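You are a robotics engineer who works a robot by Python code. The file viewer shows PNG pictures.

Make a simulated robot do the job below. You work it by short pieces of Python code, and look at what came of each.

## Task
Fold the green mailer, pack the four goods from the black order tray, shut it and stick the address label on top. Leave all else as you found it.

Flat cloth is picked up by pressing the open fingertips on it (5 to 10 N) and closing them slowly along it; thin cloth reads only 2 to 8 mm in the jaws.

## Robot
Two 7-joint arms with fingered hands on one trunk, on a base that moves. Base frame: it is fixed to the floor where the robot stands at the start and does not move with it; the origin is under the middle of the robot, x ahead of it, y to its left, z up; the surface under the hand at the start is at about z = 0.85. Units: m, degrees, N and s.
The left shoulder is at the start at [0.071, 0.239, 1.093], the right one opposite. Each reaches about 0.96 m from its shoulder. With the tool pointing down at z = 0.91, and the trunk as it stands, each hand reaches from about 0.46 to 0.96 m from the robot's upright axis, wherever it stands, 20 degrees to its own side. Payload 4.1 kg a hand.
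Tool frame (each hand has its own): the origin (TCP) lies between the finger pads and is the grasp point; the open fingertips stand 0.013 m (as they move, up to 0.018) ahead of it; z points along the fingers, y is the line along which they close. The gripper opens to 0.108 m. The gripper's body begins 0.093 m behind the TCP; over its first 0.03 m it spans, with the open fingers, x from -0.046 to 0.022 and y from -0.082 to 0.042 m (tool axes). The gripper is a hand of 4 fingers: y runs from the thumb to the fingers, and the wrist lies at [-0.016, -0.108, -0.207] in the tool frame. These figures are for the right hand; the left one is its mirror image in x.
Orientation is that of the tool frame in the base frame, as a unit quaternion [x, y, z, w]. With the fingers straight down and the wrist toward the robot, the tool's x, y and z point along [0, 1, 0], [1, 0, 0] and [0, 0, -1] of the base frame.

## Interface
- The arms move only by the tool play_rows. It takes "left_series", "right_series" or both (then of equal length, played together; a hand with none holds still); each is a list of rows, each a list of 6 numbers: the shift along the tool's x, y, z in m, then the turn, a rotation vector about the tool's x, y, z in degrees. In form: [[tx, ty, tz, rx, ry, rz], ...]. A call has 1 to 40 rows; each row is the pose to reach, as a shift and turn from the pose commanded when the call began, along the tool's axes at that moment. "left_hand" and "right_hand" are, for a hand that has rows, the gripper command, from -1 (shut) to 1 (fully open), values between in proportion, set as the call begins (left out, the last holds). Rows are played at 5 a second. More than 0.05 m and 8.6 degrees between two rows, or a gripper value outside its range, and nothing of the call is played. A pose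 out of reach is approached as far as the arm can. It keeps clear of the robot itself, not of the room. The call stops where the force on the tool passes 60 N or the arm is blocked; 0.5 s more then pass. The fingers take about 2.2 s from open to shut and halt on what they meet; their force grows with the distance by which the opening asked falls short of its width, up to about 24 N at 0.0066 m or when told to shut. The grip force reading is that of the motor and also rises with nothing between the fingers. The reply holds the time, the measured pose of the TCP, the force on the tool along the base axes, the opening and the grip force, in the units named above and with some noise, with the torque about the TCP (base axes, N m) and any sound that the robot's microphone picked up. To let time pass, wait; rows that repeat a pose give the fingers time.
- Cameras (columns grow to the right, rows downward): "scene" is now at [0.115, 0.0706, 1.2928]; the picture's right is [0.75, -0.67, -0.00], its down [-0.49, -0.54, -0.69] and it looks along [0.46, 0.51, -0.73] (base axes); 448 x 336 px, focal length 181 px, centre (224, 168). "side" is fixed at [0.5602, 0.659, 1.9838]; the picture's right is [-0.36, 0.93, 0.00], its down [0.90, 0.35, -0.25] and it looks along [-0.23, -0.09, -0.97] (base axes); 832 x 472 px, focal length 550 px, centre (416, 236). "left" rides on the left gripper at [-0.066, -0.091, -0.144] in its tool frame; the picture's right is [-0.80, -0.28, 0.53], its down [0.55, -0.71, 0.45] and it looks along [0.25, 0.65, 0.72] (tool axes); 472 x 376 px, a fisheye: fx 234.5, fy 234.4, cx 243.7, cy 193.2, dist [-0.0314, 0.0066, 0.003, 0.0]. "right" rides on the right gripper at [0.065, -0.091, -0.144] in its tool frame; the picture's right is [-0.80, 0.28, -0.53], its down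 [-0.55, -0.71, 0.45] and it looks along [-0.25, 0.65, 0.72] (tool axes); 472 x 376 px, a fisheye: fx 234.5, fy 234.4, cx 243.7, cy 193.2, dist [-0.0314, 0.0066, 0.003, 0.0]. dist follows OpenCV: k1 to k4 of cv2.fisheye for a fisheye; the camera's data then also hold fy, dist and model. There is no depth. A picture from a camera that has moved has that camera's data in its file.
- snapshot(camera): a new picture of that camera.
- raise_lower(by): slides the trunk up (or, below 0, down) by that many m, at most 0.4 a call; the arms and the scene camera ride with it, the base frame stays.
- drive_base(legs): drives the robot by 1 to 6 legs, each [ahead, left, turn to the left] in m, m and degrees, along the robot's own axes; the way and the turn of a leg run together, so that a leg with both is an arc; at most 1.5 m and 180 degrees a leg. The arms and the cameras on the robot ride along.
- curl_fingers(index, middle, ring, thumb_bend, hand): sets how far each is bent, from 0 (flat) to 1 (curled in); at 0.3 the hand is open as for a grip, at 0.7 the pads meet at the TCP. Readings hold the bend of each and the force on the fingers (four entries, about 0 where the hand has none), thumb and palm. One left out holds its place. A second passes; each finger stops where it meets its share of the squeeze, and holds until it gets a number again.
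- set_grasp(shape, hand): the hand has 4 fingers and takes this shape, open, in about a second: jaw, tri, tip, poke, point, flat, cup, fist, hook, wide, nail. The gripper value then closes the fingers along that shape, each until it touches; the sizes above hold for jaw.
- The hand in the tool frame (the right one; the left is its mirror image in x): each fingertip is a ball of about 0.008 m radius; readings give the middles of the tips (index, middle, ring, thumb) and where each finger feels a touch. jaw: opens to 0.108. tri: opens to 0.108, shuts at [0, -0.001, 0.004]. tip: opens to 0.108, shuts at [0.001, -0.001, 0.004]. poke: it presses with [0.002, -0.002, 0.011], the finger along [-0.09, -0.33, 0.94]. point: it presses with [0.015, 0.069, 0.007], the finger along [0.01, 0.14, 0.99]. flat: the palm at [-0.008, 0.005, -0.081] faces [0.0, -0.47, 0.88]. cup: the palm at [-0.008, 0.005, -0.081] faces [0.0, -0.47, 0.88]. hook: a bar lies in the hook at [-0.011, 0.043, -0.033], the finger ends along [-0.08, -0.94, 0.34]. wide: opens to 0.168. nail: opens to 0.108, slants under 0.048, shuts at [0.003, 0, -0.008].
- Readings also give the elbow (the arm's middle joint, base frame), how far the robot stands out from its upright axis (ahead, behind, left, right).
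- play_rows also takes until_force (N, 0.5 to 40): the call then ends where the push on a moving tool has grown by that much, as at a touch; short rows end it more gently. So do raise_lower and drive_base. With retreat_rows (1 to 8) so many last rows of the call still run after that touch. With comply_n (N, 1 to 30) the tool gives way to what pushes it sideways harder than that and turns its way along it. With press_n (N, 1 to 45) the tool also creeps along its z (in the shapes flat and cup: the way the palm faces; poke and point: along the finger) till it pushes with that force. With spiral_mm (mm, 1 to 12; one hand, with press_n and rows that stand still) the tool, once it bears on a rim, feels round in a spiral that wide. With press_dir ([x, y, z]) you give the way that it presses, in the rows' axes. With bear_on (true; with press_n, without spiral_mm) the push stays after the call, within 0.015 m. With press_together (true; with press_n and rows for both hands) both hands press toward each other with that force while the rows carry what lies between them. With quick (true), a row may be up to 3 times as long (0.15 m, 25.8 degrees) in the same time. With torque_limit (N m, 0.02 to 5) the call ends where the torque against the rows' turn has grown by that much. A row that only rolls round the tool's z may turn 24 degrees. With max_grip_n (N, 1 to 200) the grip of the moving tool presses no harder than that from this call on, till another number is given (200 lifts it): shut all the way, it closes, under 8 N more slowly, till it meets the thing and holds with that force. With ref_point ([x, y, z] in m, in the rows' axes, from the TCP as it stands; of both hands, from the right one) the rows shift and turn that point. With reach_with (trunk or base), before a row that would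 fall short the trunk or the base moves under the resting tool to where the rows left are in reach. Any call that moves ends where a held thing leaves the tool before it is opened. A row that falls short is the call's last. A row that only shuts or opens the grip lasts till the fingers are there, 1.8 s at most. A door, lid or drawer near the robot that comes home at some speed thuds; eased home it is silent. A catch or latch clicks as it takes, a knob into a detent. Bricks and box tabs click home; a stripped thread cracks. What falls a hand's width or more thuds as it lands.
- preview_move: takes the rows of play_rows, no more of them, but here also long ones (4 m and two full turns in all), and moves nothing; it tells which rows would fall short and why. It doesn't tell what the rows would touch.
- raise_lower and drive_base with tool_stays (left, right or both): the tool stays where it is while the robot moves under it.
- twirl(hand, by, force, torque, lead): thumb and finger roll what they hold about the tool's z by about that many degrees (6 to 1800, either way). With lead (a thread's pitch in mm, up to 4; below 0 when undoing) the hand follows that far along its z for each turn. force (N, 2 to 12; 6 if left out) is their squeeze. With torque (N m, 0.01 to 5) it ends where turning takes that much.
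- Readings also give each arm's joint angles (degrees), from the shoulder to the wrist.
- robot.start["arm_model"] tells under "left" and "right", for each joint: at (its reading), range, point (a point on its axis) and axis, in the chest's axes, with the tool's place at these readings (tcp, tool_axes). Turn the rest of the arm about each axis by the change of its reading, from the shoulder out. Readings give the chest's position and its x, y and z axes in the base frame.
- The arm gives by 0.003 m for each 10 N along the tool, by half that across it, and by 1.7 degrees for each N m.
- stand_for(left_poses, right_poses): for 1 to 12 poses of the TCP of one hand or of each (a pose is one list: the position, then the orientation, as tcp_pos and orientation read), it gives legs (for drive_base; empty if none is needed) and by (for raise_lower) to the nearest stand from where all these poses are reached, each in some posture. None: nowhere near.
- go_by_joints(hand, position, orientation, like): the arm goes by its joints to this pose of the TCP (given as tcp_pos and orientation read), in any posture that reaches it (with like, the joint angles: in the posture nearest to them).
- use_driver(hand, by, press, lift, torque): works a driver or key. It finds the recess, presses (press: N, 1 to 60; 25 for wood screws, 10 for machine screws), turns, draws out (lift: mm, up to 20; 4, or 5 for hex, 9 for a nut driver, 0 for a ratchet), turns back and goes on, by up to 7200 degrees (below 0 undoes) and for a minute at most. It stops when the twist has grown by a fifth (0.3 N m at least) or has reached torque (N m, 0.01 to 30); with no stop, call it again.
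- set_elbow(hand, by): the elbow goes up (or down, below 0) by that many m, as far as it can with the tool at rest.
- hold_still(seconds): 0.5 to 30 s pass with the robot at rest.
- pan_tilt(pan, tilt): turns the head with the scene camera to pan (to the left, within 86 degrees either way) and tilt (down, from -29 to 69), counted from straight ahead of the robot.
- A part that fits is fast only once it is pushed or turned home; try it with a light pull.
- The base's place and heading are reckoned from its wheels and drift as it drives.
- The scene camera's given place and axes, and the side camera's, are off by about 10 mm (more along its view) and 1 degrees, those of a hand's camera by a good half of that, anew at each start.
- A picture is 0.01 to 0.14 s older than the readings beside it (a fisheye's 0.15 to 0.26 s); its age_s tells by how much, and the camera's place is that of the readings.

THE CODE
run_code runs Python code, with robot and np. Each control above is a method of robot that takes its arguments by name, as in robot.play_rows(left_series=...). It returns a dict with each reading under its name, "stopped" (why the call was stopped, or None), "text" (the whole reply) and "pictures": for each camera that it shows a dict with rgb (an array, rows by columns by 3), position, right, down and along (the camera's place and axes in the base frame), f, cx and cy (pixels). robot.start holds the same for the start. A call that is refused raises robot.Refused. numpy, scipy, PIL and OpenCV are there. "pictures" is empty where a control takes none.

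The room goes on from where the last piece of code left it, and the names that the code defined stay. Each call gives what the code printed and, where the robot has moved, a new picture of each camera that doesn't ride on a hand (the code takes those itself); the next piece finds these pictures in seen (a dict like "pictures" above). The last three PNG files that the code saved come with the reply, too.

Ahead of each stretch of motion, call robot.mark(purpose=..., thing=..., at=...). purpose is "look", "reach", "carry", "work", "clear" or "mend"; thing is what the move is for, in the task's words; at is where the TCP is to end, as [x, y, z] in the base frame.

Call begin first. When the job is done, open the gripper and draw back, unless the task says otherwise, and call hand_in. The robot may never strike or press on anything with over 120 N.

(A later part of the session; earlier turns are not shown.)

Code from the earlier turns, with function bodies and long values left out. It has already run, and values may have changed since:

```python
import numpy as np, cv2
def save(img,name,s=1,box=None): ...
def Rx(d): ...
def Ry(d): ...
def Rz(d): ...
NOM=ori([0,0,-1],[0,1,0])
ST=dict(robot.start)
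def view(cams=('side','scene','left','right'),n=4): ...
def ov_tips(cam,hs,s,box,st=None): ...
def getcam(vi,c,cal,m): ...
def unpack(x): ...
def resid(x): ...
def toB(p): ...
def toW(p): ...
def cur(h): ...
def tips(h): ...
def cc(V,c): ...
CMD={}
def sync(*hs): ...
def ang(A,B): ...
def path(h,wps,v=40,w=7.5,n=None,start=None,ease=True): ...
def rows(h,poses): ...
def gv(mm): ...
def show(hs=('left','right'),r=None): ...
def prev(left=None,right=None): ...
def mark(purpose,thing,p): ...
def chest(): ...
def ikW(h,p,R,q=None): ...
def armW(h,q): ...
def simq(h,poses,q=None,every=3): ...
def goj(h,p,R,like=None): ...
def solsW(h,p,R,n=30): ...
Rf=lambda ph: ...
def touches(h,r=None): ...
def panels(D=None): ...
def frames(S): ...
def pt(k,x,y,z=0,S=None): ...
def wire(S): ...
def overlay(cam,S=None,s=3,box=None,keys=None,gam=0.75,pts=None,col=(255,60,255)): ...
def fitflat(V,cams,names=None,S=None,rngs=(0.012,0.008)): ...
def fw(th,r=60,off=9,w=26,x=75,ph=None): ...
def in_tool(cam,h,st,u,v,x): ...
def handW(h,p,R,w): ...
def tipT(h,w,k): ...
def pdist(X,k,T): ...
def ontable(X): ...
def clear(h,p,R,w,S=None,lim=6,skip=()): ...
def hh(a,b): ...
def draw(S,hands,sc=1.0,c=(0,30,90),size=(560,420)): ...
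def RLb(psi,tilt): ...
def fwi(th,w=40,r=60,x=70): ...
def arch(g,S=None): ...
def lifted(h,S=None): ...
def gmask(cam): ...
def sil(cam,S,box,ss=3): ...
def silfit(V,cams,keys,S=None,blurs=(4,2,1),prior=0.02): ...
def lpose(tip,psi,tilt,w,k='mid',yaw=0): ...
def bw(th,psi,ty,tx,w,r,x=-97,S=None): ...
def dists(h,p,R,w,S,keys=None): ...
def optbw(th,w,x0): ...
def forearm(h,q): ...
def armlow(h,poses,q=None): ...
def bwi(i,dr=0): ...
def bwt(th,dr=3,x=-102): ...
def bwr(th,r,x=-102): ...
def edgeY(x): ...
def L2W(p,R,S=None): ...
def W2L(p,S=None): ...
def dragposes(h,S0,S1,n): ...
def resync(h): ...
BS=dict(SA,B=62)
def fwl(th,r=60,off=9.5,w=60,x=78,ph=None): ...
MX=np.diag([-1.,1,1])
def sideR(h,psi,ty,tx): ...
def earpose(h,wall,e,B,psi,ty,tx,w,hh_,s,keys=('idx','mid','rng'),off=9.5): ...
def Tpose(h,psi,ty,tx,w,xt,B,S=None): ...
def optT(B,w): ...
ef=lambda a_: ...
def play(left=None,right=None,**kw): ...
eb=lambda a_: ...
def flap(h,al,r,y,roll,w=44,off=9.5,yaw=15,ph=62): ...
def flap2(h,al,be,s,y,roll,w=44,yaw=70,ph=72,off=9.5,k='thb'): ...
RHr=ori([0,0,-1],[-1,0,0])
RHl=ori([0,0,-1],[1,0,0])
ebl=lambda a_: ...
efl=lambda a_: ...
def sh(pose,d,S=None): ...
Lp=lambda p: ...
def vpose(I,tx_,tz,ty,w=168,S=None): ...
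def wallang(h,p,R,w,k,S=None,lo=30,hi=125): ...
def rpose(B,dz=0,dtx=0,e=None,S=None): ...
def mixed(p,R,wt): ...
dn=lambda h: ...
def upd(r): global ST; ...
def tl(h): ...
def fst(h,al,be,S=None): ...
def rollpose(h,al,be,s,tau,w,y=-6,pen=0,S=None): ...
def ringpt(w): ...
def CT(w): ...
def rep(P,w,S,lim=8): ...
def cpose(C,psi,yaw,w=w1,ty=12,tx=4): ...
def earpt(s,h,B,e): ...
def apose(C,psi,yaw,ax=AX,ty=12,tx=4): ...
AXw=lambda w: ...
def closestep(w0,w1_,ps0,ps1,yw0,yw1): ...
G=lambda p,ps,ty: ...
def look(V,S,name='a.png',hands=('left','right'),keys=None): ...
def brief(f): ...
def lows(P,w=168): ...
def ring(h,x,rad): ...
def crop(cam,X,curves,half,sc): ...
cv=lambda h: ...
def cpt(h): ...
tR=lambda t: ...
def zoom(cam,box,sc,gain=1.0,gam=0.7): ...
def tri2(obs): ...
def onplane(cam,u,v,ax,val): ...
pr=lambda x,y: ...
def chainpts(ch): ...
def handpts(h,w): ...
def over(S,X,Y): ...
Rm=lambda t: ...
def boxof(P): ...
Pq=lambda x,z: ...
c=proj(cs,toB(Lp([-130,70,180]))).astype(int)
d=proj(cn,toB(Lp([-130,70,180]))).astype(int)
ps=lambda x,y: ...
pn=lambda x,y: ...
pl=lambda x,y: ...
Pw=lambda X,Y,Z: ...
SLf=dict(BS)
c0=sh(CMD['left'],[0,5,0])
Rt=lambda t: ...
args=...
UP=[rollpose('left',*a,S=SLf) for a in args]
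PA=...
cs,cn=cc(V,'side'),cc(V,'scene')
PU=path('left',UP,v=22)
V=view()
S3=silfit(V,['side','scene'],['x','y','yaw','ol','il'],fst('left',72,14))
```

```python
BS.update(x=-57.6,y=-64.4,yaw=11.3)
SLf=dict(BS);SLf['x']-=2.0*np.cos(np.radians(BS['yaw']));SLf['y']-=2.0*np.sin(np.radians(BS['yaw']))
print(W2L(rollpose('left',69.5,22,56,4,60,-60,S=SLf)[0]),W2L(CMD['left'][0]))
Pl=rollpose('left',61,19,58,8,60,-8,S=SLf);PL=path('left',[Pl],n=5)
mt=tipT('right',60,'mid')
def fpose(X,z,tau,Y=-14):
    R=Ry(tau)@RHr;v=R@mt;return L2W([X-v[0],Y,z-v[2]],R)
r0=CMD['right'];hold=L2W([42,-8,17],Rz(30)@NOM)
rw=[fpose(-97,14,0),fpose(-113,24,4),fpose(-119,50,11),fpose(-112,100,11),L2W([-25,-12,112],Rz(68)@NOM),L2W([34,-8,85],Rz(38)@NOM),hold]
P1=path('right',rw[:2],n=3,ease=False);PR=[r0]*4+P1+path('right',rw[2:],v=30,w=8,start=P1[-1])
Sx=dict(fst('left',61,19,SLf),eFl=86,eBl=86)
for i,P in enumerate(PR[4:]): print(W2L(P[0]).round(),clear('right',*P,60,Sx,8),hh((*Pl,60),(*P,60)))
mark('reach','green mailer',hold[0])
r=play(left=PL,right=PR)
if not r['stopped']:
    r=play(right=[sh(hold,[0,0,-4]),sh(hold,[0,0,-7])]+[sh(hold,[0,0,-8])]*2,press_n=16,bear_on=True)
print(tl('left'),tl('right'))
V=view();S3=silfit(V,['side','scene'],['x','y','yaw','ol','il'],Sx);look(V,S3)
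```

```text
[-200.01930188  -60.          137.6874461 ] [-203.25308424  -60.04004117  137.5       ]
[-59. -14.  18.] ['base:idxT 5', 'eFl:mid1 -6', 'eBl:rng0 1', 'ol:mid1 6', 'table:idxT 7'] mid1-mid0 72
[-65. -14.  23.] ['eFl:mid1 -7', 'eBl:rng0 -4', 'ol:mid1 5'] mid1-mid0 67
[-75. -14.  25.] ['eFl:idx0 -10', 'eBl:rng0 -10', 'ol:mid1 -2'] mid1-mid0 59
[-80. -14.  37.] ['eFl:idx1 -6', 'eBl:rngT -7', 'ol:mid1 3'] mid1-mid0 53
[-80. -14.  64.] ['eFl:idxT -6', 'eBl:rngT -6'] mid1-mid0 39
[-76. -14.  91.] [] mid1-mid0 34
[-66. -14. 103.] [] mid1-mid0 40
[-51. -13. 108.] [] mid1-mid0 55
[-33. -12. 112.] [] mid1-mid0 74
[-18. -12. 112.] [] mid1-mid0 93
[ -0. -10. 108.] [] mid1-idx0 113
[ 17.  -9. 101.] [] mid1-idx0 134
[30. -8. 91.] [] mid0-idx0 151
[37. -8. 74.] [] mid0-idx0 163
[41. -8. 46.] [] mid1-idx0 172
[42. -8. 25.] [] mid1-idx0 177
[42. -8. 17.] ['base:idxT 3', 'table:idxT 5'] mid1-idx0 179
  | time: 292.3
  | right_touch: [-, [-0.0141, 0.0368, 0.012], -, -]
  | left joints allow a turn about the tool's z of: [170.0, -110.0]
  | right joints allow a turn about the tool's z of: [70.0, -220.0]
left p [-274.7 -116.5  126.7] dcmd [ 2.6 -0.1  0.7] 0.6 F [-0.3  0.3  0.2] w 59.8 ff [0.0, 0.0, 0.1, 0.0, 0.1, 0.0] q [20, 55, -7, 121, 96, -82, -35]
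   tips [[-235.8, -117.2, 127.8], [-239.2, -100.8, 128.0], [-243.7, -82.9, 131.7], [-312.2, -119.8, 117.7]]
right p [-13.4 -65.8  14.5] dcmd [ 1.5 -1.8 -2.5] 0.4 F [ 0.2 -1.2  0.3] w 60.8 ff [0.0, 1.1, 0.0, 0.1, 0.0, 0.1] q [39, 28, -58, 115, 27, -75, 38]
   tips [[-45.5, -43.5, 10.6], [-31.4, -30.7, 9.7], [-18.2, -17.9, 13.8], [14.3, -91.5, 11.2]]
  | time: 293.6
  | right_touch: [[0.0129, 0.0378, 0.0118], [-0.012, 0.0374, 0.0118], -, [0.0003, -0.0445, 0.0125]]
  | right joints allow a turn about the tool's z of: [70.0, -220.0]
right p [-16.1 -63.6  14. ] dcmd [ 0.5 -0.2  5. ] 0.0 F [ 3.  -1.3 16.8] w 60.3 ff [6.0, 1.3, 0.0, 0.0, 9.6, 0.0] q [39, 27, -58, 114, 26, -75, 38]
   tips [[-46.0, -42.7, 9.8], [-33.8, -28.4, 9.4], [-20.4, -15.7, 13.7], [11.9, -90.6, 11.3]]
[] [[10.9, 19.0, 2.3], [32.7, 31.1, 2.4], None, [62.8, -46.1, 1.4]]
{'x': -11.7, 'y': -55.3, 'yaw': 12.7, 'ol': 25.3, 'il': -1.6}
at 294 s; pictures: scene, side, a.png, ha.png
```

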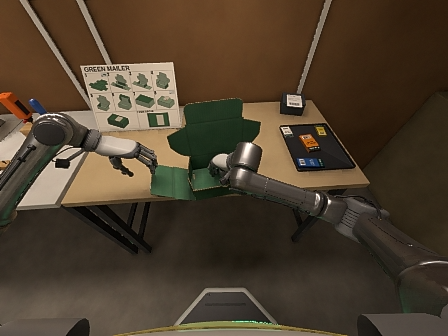

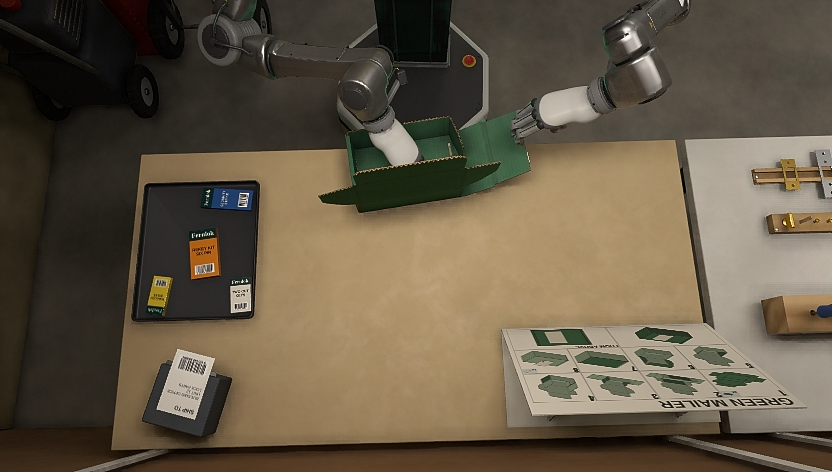

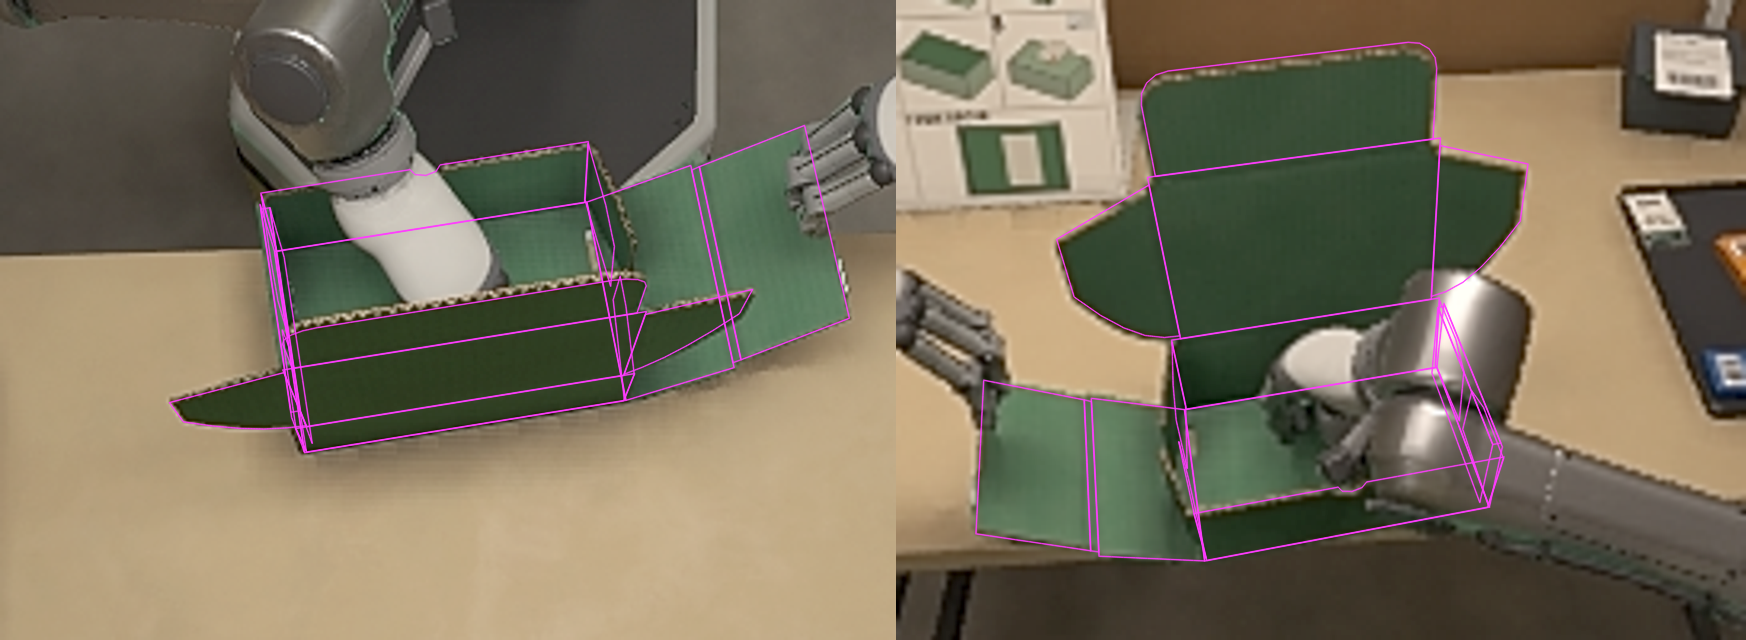

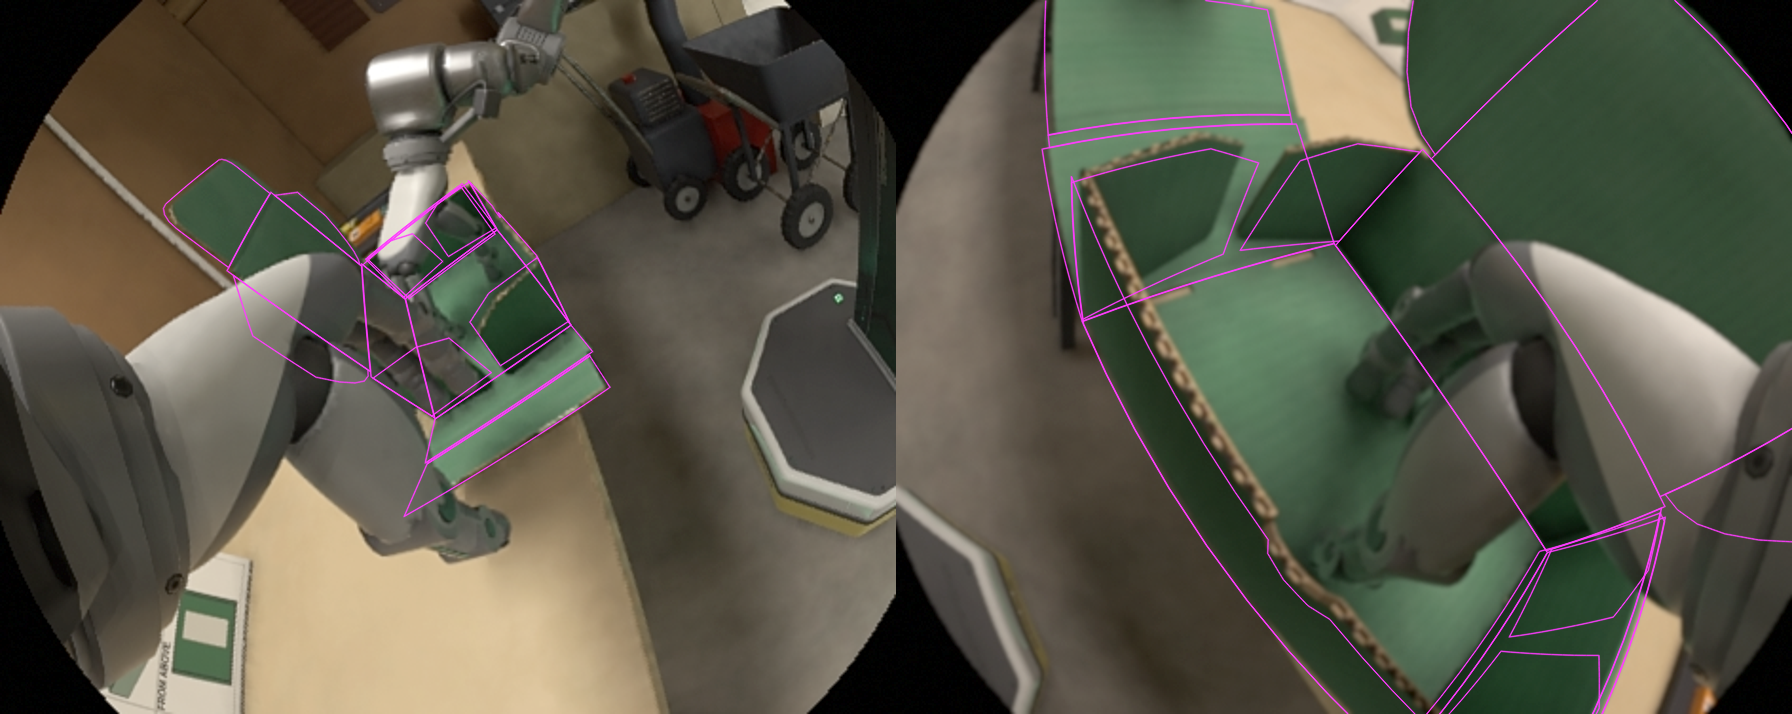

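```python
BS.update(x=-11.7,y=-55.3,yaw=12.7,eFl=76,eBl=79,F=83.5,B=85,ol=25,sl=4,il=0)
def slf():
    S=dict(BS);S['x']-=2.0*np.cos(np.radians(BS['yaw']));S['y']-=2.0*np.sin(np.radians(BS['yaw']));return S
SLf=slf()
U0=rollpose('left',25,4,68,27,60,-8,S=SLf);U1=rollpose('left',36,9,66,23,60,-8,S=SLf);U2=rollpose('left',46,14,64,18,60,-8,S=SLf)
l0=CMD['left'];print(W2L(l0[0]).round(),[W2L(P[0]).round() for P in(U0,U1,U2)])
PL=path('left',[(Lp([-318,-12,95]),Rz(BS['yaw'])@MX@Ry(17)@RHr@MX),sh(U0,[-26,0,6]),sh(U0,[-3,0,-4])],v=30)
for P in PL: print(W2L(P[0]).round(),clear('left',*P,60,SLf,12))
hold=L2W([44,-8,16],Rz(30)@NOM);r0=CMD['right']
PR=path('right',[sh(cur('right'),[3,0,7]),sh(hold,[-4,0,6]),hold],v=20)
print(clear('right',*hold,60,fst('left',90,90,SLf),14),[hh((*rollpose('left',90,b,s,0,60,-8,S=SLf),60),(*hold,60)) for b,s in((70,54),(90,52),(120,48),(140,46))])
mark('mend','green mailer',PL[-1][0])
r=play(left=PL,right=PR)
r=play(right=[sh(hold,[0,0,-4]),sh(hold,[0,0,-6])]+[sh(hold,[0,0,-7])]*2,press_n=16,bear_on=True)
mark('work','green mailer',U2[0])
r=play(left=path('left',[U0,U1,U2],v=14));print(tl('left'),tl('right'))
V=view();S3=silfit(V,['side','scene'],['x','y','yaw','ol','il'],fst('left',42,18));look(V,S3)
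```

```text
[-270.   -2.  127.] [array([-303.,   -8.,   21.]), array([-286.,   -8.,   63.]), array([-264.,   -8.,   95.])]
[-284.   -5.  122.] []
[-308.  -11.  108.] []
[-321.  -11.   85.] []
[-326.  -10.   57.] []
[-329.   -8.   30.] ['table:thbT 3']
[-314.   -8.   18.] ['il:mid1 12', 'table:thbT -9']
[-306.   -8.   17.] ['il:mid0 4', 'table:thbT -11']
['base:idxT 2', 'table:idxT 4'] ['mid1-idx0 53', 'mid1-idx0 42', 'mid0-idx0 40', 'mid0-idx0 49']
  | time: 295.5
  | left_touch: [-, -, -, [-0.0011, -0.035, 0.0121]]
  | right_touch: [-, [-0.0129, 0.0352, 0.0127], -, -]
  | left joints allow a turn about the tool's z of: [140.0, -150.0]
  | right joints allow a turn about the tool's z of: [80.0, -220.0]
left p [-313.8 -128.1   23.2] dcmd [-5.1  2.4  6.6] 1.3 F [-7.4 -1.6 22.8] w 57.4 ff [0.1, 0.0, 0.1, 0.0, 22.2, 0.0] q [6, 46, 2, 106, 105, -78, -63]
   tips [[-276.8, -128.4, 35.5], [-280.7, -112.1, 36.0], [-286.7, -94.7, 39.5], [-341.5, -131.0, 7.6]]
right p [ 32.9 -54.5  14.7] dcmd [-0.  -1.1 -1.3] 0.2 F [0.1 0.3 1.2] w 60.3 ff [0.0, 1.6, 0.0, 0.0, 0.1, 0.1] q [37, 34, -55, 116, 31, -71, 33]
   tips [[0.3, -31.6, 11.0], [15.2, -20.6, 9.9], [27.4, -6.7, 14.1], [61.4, -80.1, 12.2]]
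  | time: 296.8
  | left_touch: [-, -, -, [0.0001, -0.0382, 0.0124]]
  | right_touch: [[0.0128, 0.0391, 0.0136], [-0.0129, 0.0361, 0.013], -, [-0.0001, -0.0427, 0.012]]
  | right joints allow a turn about the tool's z of: [90.0, -210.0]
right p [ 32.6 -52.1  13.1] dcmd [ 0.1 -0.3  5.2] 0.0 F [ 0.5 -1.8 17.2] w 60.4 ff [4.9, 4.1, 0.0, 0.1, 7.2, 0.0] q [37, 34, -55, 116, 32, -71, 33]
   tips [[0.7, -31.1, 8.6], [14.7, -18.2, 8.6], [26.9, -4.3, 12.8], [62.1, -78.3, 10.0]]
  | time: 298.9
  | left_touch: [-, [0.0098, 0.0626, -0.014], -, -]
  | right_touch: [[0.0126, 0.0419, 0.0122], [-0.0103, 0.0362, 0.0133], -, [-0.0003, -0.0419, 0.0123]]
  | left joints allow a turn about the tool's z of: [160.0, -120.0]
left p [-269.  -120.7   93.4] dcmd [-1.6  0.4 -1.8] 0.4 F [-0.3  0.4  0.5] w 60.8 ff [0.1, 0.2, 0.0, 0.0, 0.0, 0.0] q [13, 50, -3, 119, 98, -77, -43]
   tips [[-230.8, -120.6, 100.7], [-234.7, -102.5, 101.0], [-240.2, -86.8, 105.0], [-303.7, -124.9, 78.9]]
[None, [-210.2, 2.4, 126.1], None, None] [[11.9, 22.4, 1.3], [34.5, 29.1, 0.3], None, [65.4, -43.4, 0.7]]
{'x': -11.6, 'y': -53.8, 'yaw': 13.3, 'ol': 44.9, 'il': 4.4}
at 299 s; pictures: scene, side, a.png, ha.png
```

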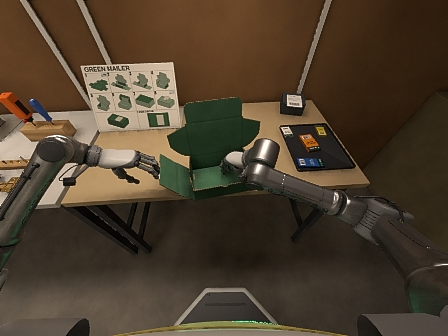

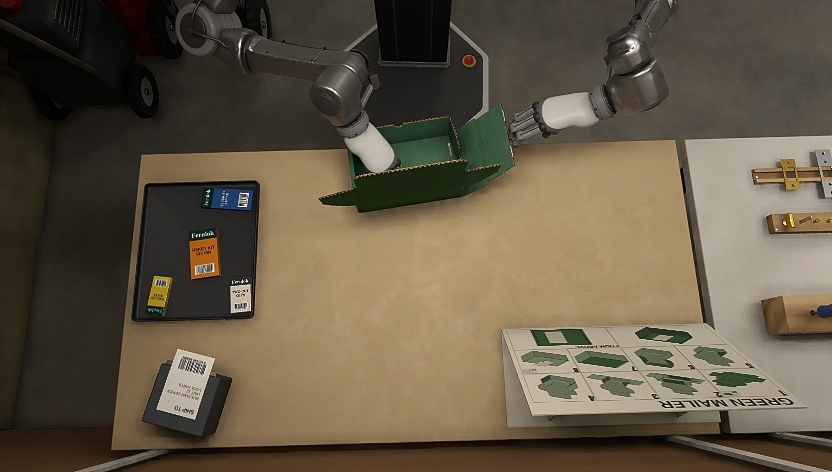

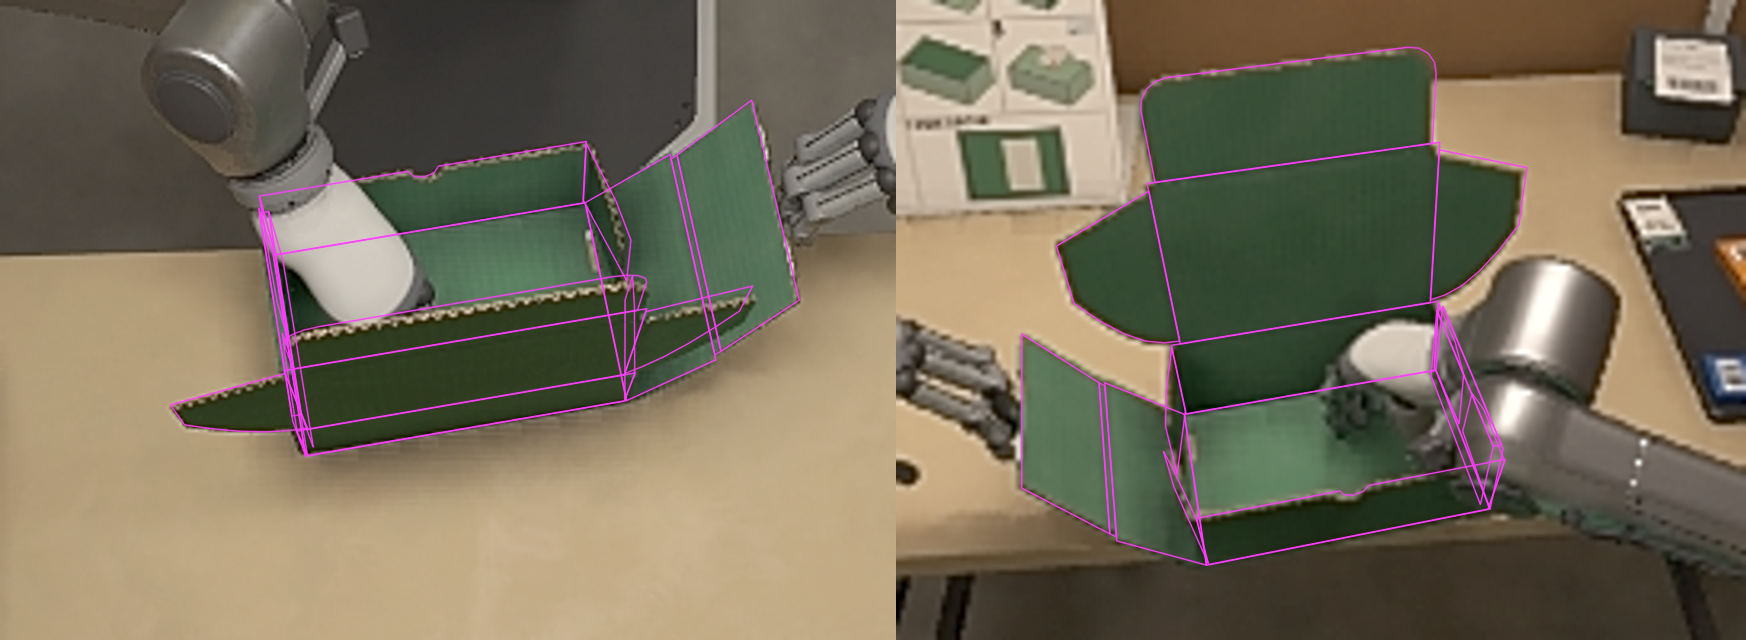

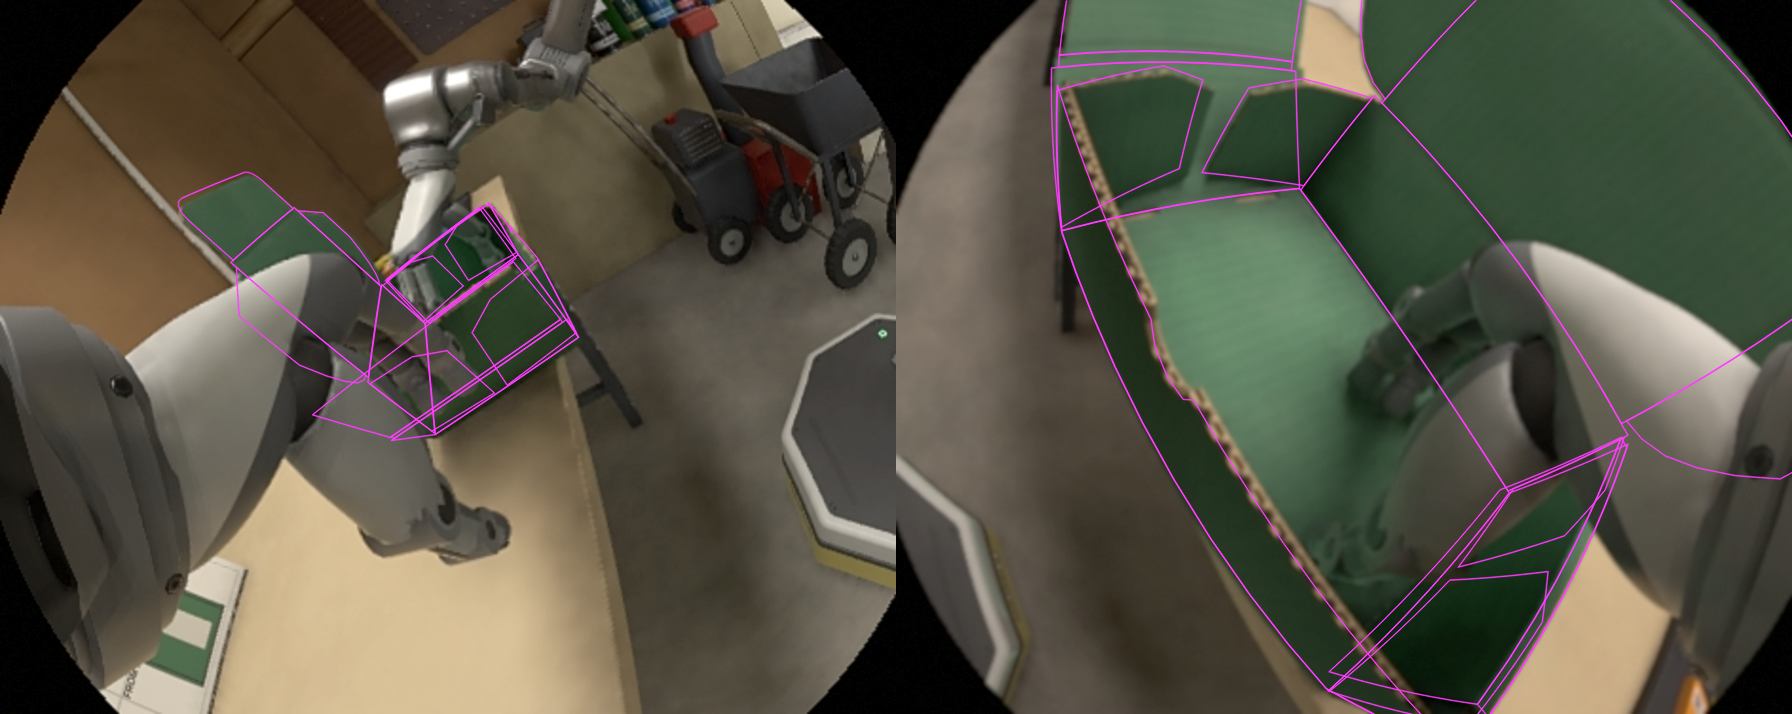

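```python
BS.update(x=-11.6,y=-54.2,yaw=13.1,eFl=90,eBl=90)
def slf(d=3.0):
    S=dict(BS);S['x']-=d*np.cos(np.radians(BS['yaw']));S['y']-=d*np.sin(np.radians(BS['yaw']));return S
SLf=slf()
A1=[(58,13,62,13),(72,17,58,7),(86,21,56,3),(90,30,55,2)]
A2=[(90,42,54.5,2),(90,56,54,1),(90,70,53.5,1),(90,85,53,0),(90,102,52.5,0)]
U=[rollpose('left',a,b,s,t,60,-8,S=SLf) for a,b,s,t in A1+A2]
ok=True
for a,P in zip(A1+A2,U):
    c_=[x for x in clear('left',*P,60,fst('left',a[0],a[1],SLf),6) if not x.startswith('il:')];h_=hh((*P,60),(*cur('right'),60));print(a,W2L(P[0]).round(),c_,h_);ok&=not c_ and int(h_.split()[-1])>15
if ok:
    P1=path('left',U[:4],v=20,ease=False);PU=P1+path('left',U[4:],v=11,start=P1[-1],ease=False)
    mark('work','green mailer',U[-1][0])
    r=play(left=PU);print(len(PU),tl('left'),tl('right'))
    V=view();S3=silfit(V,['side','scene'],['x','y','yaw'],fst('left',90,100));look(V,S3)
```

```text
(58, 13, 62, 13) [-240.   -8.  118.] [] mid1-idx0 196
(72, 17, 58, 7) [-200.   -8.  138.] [] mid1-idx0 158
(86, 21, 56, 3) [-156.   -8.  145.] [] mid1-palm00 118
(90, 30, 55, 2) [-134.   -8.  141.] [] mid1-palm00 96
(90, 42, 54.5, 2) [-120.   -8.  134.] [] mid1-palm00 80
(90, 56, 54, 1) [-109.   -8.  125.] [] mid1-palm00 67
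(90, 70, 53.5, 1) [-101.   -8.  114.] [] mid1-idx0 55
(90, 85, 53, 0) [-95.  -8. 101.] [] mid1-idx0 45
(90, 102, 52.5, 0) [-94.  -8.  84.] [] mid1-idx0 38
  | time: 302.4
  | left_touch: [[-0.0129, 0.0408, 0.0123], [0.0136, 0.0365, 0.0116], -, -]
  | right_touch: [-, [-0.0113, 0.0376, 0.0129], -, [0.0003, -0.0435, 0.0118]]
  | left joints allow a turn about the tool's z of: [190.0, -90.0]
left p [-100.2  -83.5   87. ] dcmd [ 0.8 -0.3  2.5] 0.2 F [ 0.3 -0.1  1.5] w 61.3 ff [1.4, 0.7, 0.0, 0.0, 0.0, 0.1] q [36, 38, -32, 121, 69, -82, -14]
   tips [[-61.0, -84.0, 82.9], [-65.7, -65.2, 83.4], [-69.9, -48.9, 86.8], [-137.5, -88.7, 83.8]]
15 [[-52.1, -21.3, 74.8], [-56.4, 5.1, 75.4], None, None] [None, [34.4, 30.4, 0.9], None, [64.1, -45.9, 1.2]]
{'x': -13.0, 'y': -52.5, 'yaw': 12.5}
at 302 s; pictures: scene, side, a.png, ha.png
```

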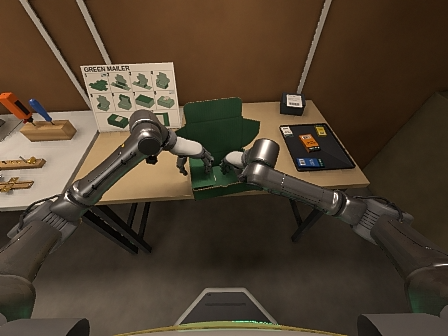

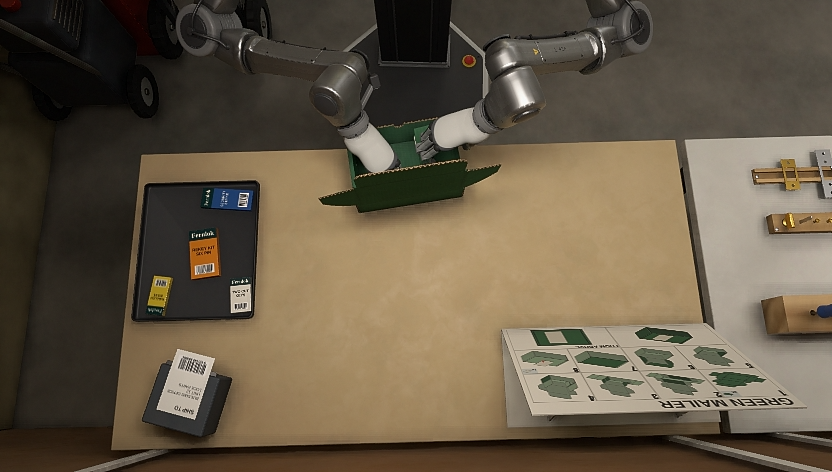

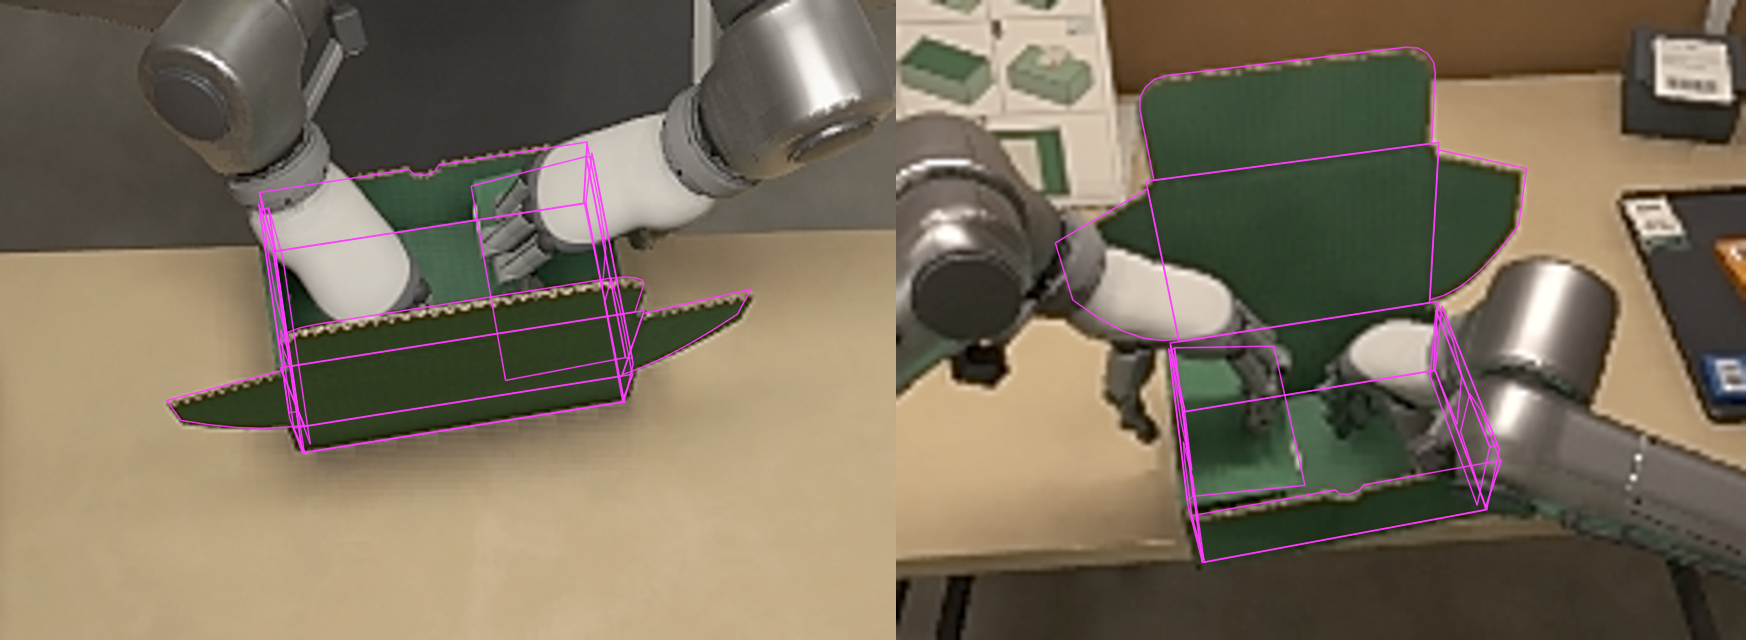

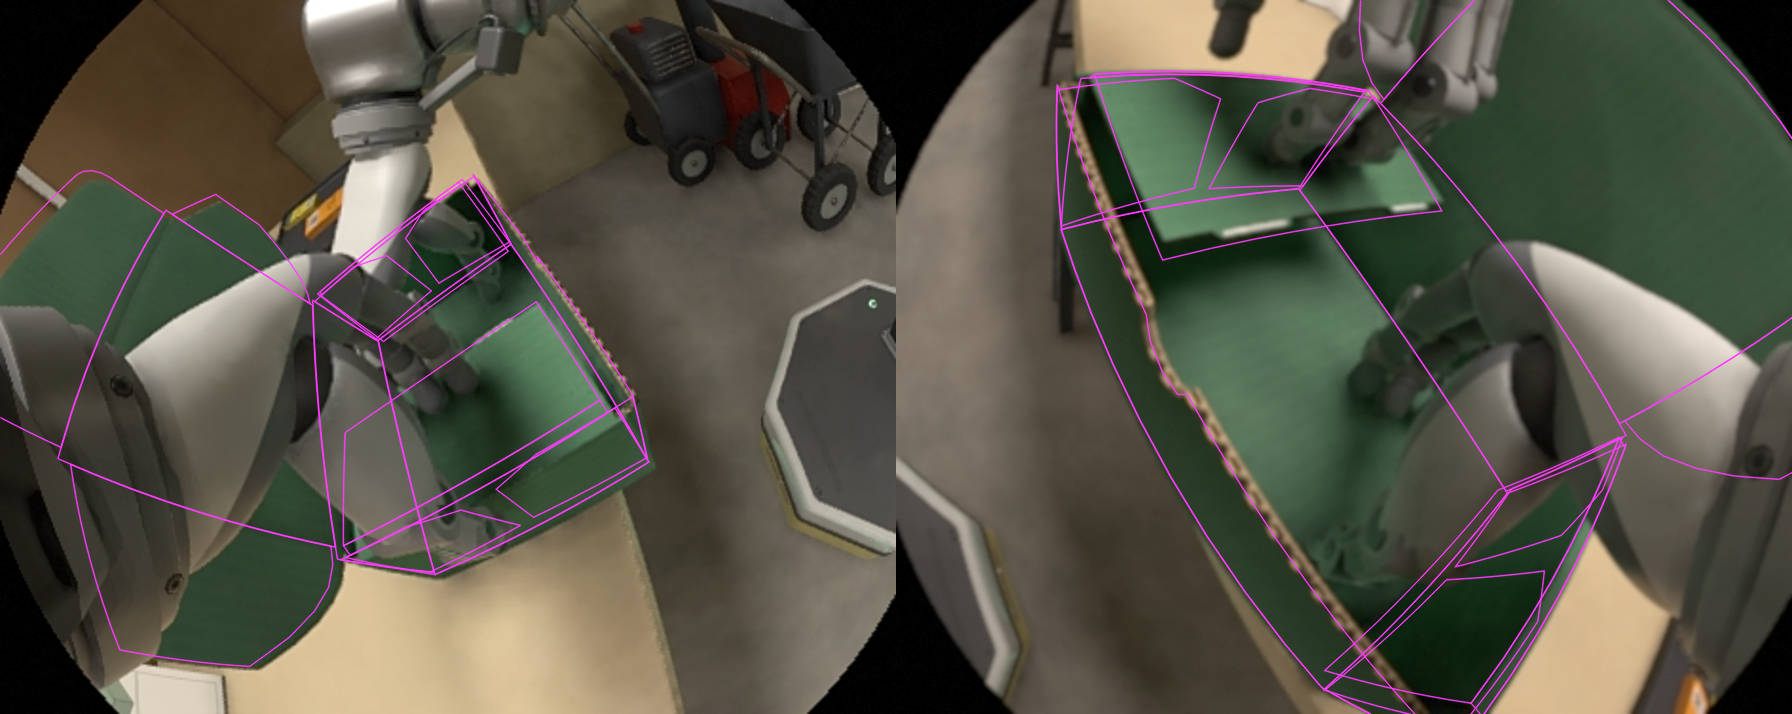

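```python
BS.update(x=-12.3,y=-53.3,yaw=12.8);SLf=slf(3.5)
U=[rollpose('left',90,b,s,0,60,-6,S=SLf) for b,s in((118,52),(134,52),(148,52.5))]
print([W2L(P[0]).round() for P in U])
mark('work','green mailer',L2W([-109,-6,19],RHl)[0])
r=play(left=path('left',U,v=11,ease=False));print(tl('left'))
if not r['stopped']:
    Q=lambda x,z:L2W([x,-6,z],RHl)
    r=play(left=path('left',[Q(-111,36),Q(-109,28),Q(-108,21)],n=18,ease=False),left_hand=-1,max_grip_n=200)
    print(tl('left'),[W2L(t).round(1) for t in tips('left')],ST['left_fingertips'],tl('right'))
```

```text
[array([-97.,  -6.,  70.]), array([-103.,   -6.,   56.]), array([-111.,   -6.,   45.])]
  | time: 303.9
  | left_touch: [[-0.0088, 0.0333, 0.0081], [0.0101, 0.0336, 0.0079], -, -]
  | right_touch: [-, [-0.0126, 0.0365, 0.0121], -, [-0.0002, -0.0427, 0.0123]]
  | left joints allow a turn about the tool's z of: [190.0, -120.0]
left p [-117.9  -83.4   42.8] dcmd [ 0.9  0.2 -2. ] 0.4 F [2.1 0.4 1.7] w 60.7 ff [0.9, 1.0, 0.1, 0.1, 0.0, 0.0] q [32, 39, -34, 118, 68, -78, -20]
   tips [[-78.8, -84.4, 38.6], [-82.4, -65.5, 38.9], [-87.2, -49.2, 42.6], [-155.3, -88.2, 39.7]]
[[-76.4, -14.9, 34.7], [-76.0, 3.9, 34.9], None, None]
  | time: 307.9
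  | left_touch: [[-0.0091, 0.0309, 0.0072], [0.0105, 0.0313, 0.0071], [0.028, 0.0307, 0.0035], [-0.0002, -0.0056, 0.0033]]
  | right_touch: [-, [-0.0105, 0.0366, 0.0127], -, [0.0001, -0.0429, 0.0121]]
  | left joints allow a turn about the tool's z of: [190.0, -120.0]
left p [-117.4  -82.1   21.5] dcmd [-1.1  1.   0.5] 0.3 F [0.6 1.  1.8] w 38.7 ff [0.4, 0.6, 0.6, 0.0, 0.6, 0.0] q [30, 38, -35, 117, 66, -77, -21]
   tips [[-78.3, -82.8, 17.1], [-82.1, -63.9, 17.5], [-88.1, -47.0, 21.6], [-130.9, -85.5, 18.0]]
[[-78.0, -13.9, 14.2], [-77.7, 5.7, 14.3], [-78.2, 23.2, 18.0], [-114.5, -5.1, 18.2]] [array([-70.9, -14.1,  17.1]), array([-70.4,   5.2,  17.5]), array([-72.5,  22.9,  21.6]), array([-122.8,   -5.1,   18. ])] [[-0.0094, 0.038, 0.0042], [0.0099, 0.0385, 0.0039], [0.0277, 0.0364, -0.0001], [-0.0003, -0.0139, 0.0035]] [None, [34.2, 27.8, 1.2], None, [64.9, -46.2, 0.7]]
at 308 s; pictures: scene, side
```

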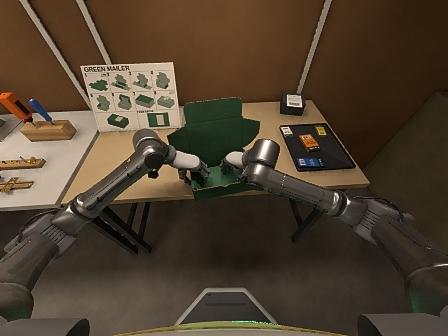

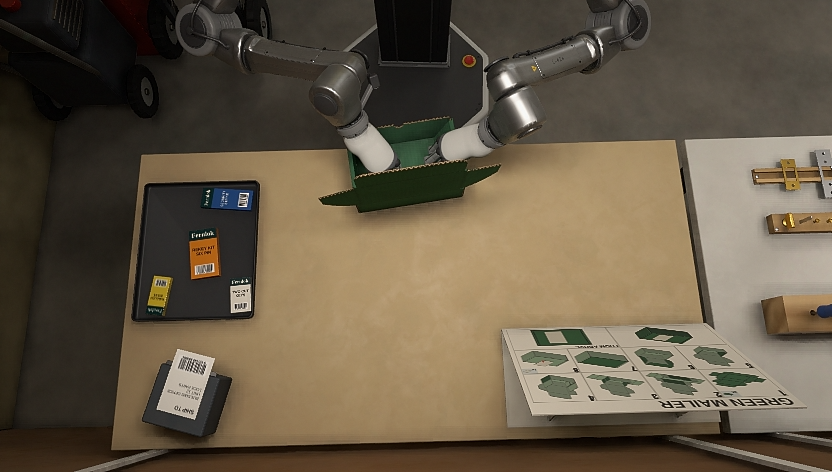

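```python
Pl=sh(CMD['left'],[-9,0,-1])
tbR=np.array([2.0,0.5,3.5]);Rp=Rz(28)@Rx(29)@Ry(2)@NOM
PP=L2W(np.array([-108,-56,87.5])-Rp@tbR,Rp)
print(hh((*Pl,10),(*PP,'poke')),clear('right',*PP,'poke',fst('left',90,180,SLf),6))
stg=sh(PP,[85,-12,52])
PR=path('right',[sh(cur('right'),[0,0,60]),L2W([30,-25,122],Rz(29)@Rx(16)@NOM),stg],v=28)
ok=True
for P in PR:
    c_=[x for x in clear('right',*P,70,fst('left',90,160,SLf),7) if not x.startswith(('base','table'))];h_=hh((*Pl,40),(*P,70));print(W2L(P[0]).round(),c_,h_);ok&=int(h_.split()[-1])>12
print(hh((*Pl,10),(*stg,'poke')));simq('right',PR+[PP])
if ok:
    mark('work','green mailer',Pl[0])
    PL=path('left',[Pl],n=10,ease=False)+[Pl]*6
    r=play(left=PL,right=PR)
    print(tl('left'),[W2L(t).round(1) for t in tips('left')],ST['left_fingertips'])
```

```text
palm00-mid0 5 ['F:thbT 4', 'eFl:idxT 3', 'ol:idxT 1', 'sl:idxT -0', 'il:idxT -0']
[44. -8. 22.] [] mid0-idx0 60
[44. -9. 48.] [] mid0-idx1 62
[44. -9. 73.] [] mid0-idxT 65
[ 40. -13.  98.] [] mid0-idxT 70
[ 32. -22. 118.] [] mid0-idxT 70
[ 19. -36. 132.] [] mid0-idxT 64
[  0. -52. 140.] [] palm00-idxT 58
[-14. -64. 142.] [] palm00-idxT 52
[-20. -69. 142.] [] palm00-idxT 50
idx0-idxT 71
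0 [38, 33, -54, 116, 32, -72, 33] elbow [ 405. -289.  150.] 
3 [39, 36, -50, 125, 31, -74, 36] elbow [ 418. -284.  164.] 
6 [29, 32, -51, 136, 11, -68, 40] elbow [ 411. -336.  113.] 
9 [24, 17, -60, 124, -8, -63, 42] elbow [ 320. -370.   58.] 
  | time: 311.6
  | left_touch: [[-0.0095, 0.0177, 0.0045], [0.0102, 0.0172, 0.0035], [0.0269, 0.0164, -0.001], [-0.0029, 0.008, -0.0012]]
  | left joints allow a turn about the tool's z of: [140.0, -110.0]
  | right joints allow a turn about the tool's z of: [60.0, -320.0]
left p [-125.8  -82.5   21.3] dcmd [0.5 1.8 1.3] 0.2 F [-0.8 -1.1  0.2] w 16.6 ff [9.4, 4.2, 1.7, 0.1, 15.1, 0.0] q [30, 39, -34, 117, 67, -77, -22]
   tips [[-102.5, -86.2, 17.0], [-106.7, -67.6, 18.2], [-110.8, -51.1, 22.8], [-123.5, -84.8, 21.2]]
right p [ -16.  -124.2  139.5] dcmd [ 0.7  0.7 -2.8] 0.4 F [0.2 0.5 0.2] w 60.4 ff [0.1, 0.0, 0.0, 0.0, 0.0, 0.1] q [25, 29, -52, 138, 4, -67, 40]
   tips [[-46.6, -104.1, 154.3], [-31.9, -90.8, 154.0], [-17.7, -79.4, 156.9], [7.8, -145.1, 118.9]]
[[-99.4, -12.8, 16.7], [-100.0, 6.9, 17.7], [-100.8, 23.6, 22.3], [-109.1, -6.2, 22.5]] [array([-95.2, -12.1,  17. ]), array([-95.2,   7. ,  18.2]), array([-95.5,  23.9,  22.8]), array([-115.4,   -6.1,   21.2])] [[-0.0088, 0.0219, 0.0042], [0.0103, 0.0219, 0.003], [0.0272, 0.0216, -0.0016], [-0.0028, 0.0017, 0.0001]]
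at 312 s; pictures: scene, side
```

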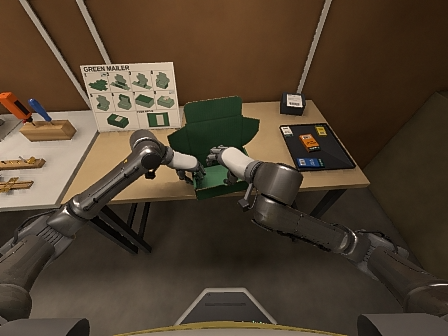

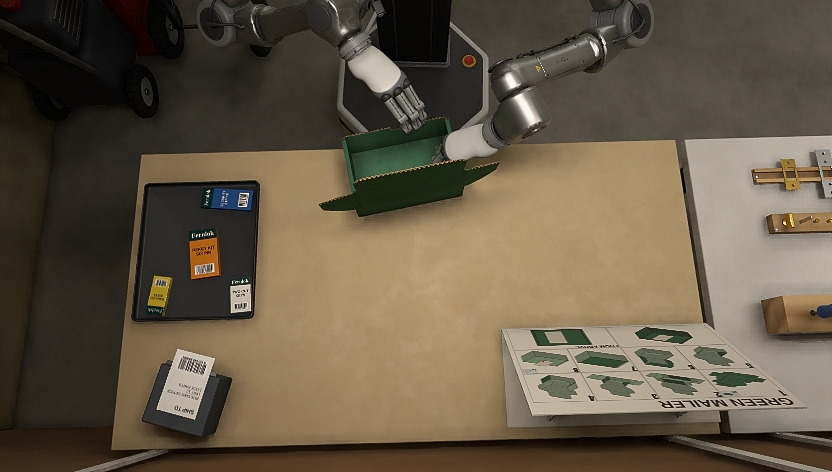

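```python
V=view();S3=silfit(V,['side','scene'],['x','y','yaw','F','B'],fst('left',90,180));BS.update(S3);print(tl('left'))
mark('carry','green mailer',L2W([-117,-6,21],np.eye(3),dict(BS,x=0,y=12,yaw=0))[0])
r=upd(robot.set_grasp(shape='poke',hand='right'));sync('right')
pl_,Rl_=cur('left');ploc=W2L(pl_);Rloc=Rz(BS['yaw']).T@Rl_;CMD['left']=(pl_,Rl_)
BT=dict(BS,x=0,y=12,yaw=-1);tgt=L2W(ploc+[0,0,1],Rloc,BT)
PL=path('left',[tgt],n=11)
PP=L2W(np.array([-108,-57,87.5])-Rp@tbR,Rp,BT)
PR=path('right',[sh(PP,[22,-14,30],BT)],n=11)
ok=True
for P,Q in zip(PL,PR):
    Sx=boxof(P);c_=clear('right',*Q,'poke',Sx,10);h_=hh((*P,10),(*Q,'poke'));ok&=not c_ and int(h_.split()[-1])>12;print(c_,h_,end=';')
if ok:
    r=play(left=PL,right=PR);print(ST['right_fingertips'])
    V=view();S3=silfit(V,['side','scene'],['x','y','yaw','F','B'],BT);look(V,S3)
```

```text
{'x': -8.1, 'y': -49.8, 'yaw': 15.3, 'F': 87.6, 'B': 83.6}
[[-104.8, -10.7, 16.7], [-104.5, 9.0, 17.7], [-104.6, 25.7, 22.3], [-114.2, -3.7, 22.5]]
[] idx0-idxT 67;[] idx0-idxT 61;[] idx0-idxT 56;[] idx0-idxT 51;[] idx0-idxT 47;[] idx0-idxT 44;[] idx0-idxT 41;[] idx0-idxT 39;[] idx0-idxT 39;[] idx0-idxT 39;[] idx0-idxT 39;  | time: 316.0
  | left_touch: [[-0.0103, 0.0165, 0.0043], [0.0086, 0.0159, 0.0019], [0.0265, 0.0154, -0.0006], [-0.0024, 0.0068, -0.0003]]
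  | left joints allow a turn about the tool's z of: [140.0, -80.0]
  | right joints allow a turn about the tool's z of: [40.0, -340.0]
left p [-124.    11.3   20.9] dcmd [-1.9 -2.3 -1.4] 0.7 F [-0.3  0.6  0.3] w 16.8 ff [9.3, 4.7, 2.8, 0.0, 16.6, 0.1] q [45, 34, -36, 90, 82, -81, -48]
   tips [[-102.4, 0.6, 17.4], [-101.9, 20.1, 19.4], [-101.8, 37.4, 21.7], [-122.5, 8.4, 20.8]]
right p [-83.4 -58.3 120.2] dcmd [ 1.   0.1 -0.1] 0.3 F [ 0.8  0.2 -0.2] w 0.0 ff [0.0, 0.0, 0.1, 0.1, 0.0, 0.1] q [29, 13, -54, 119, -12, -72, 47]
   tips [[-86.4, -57.4, 118.3], [-60.8, -77.4, 162.6], [-41.3, -75.6, 168.5], [-76.8, -81.5, 158.1]]
[[0.0022, 0.001, 0.0028], [-0.0099, -0.0035, -0.0506], [-0.0278, -0.0071, -0.0599], [0.006, -0.0025, -0.0444]]
{'x': -1.5, 'y': 12.3, 'yaw': -0.4, 'F': 87.1, 'B': 83.7}
at 316 s; pictures: scene, side, a.png, ha.png
```

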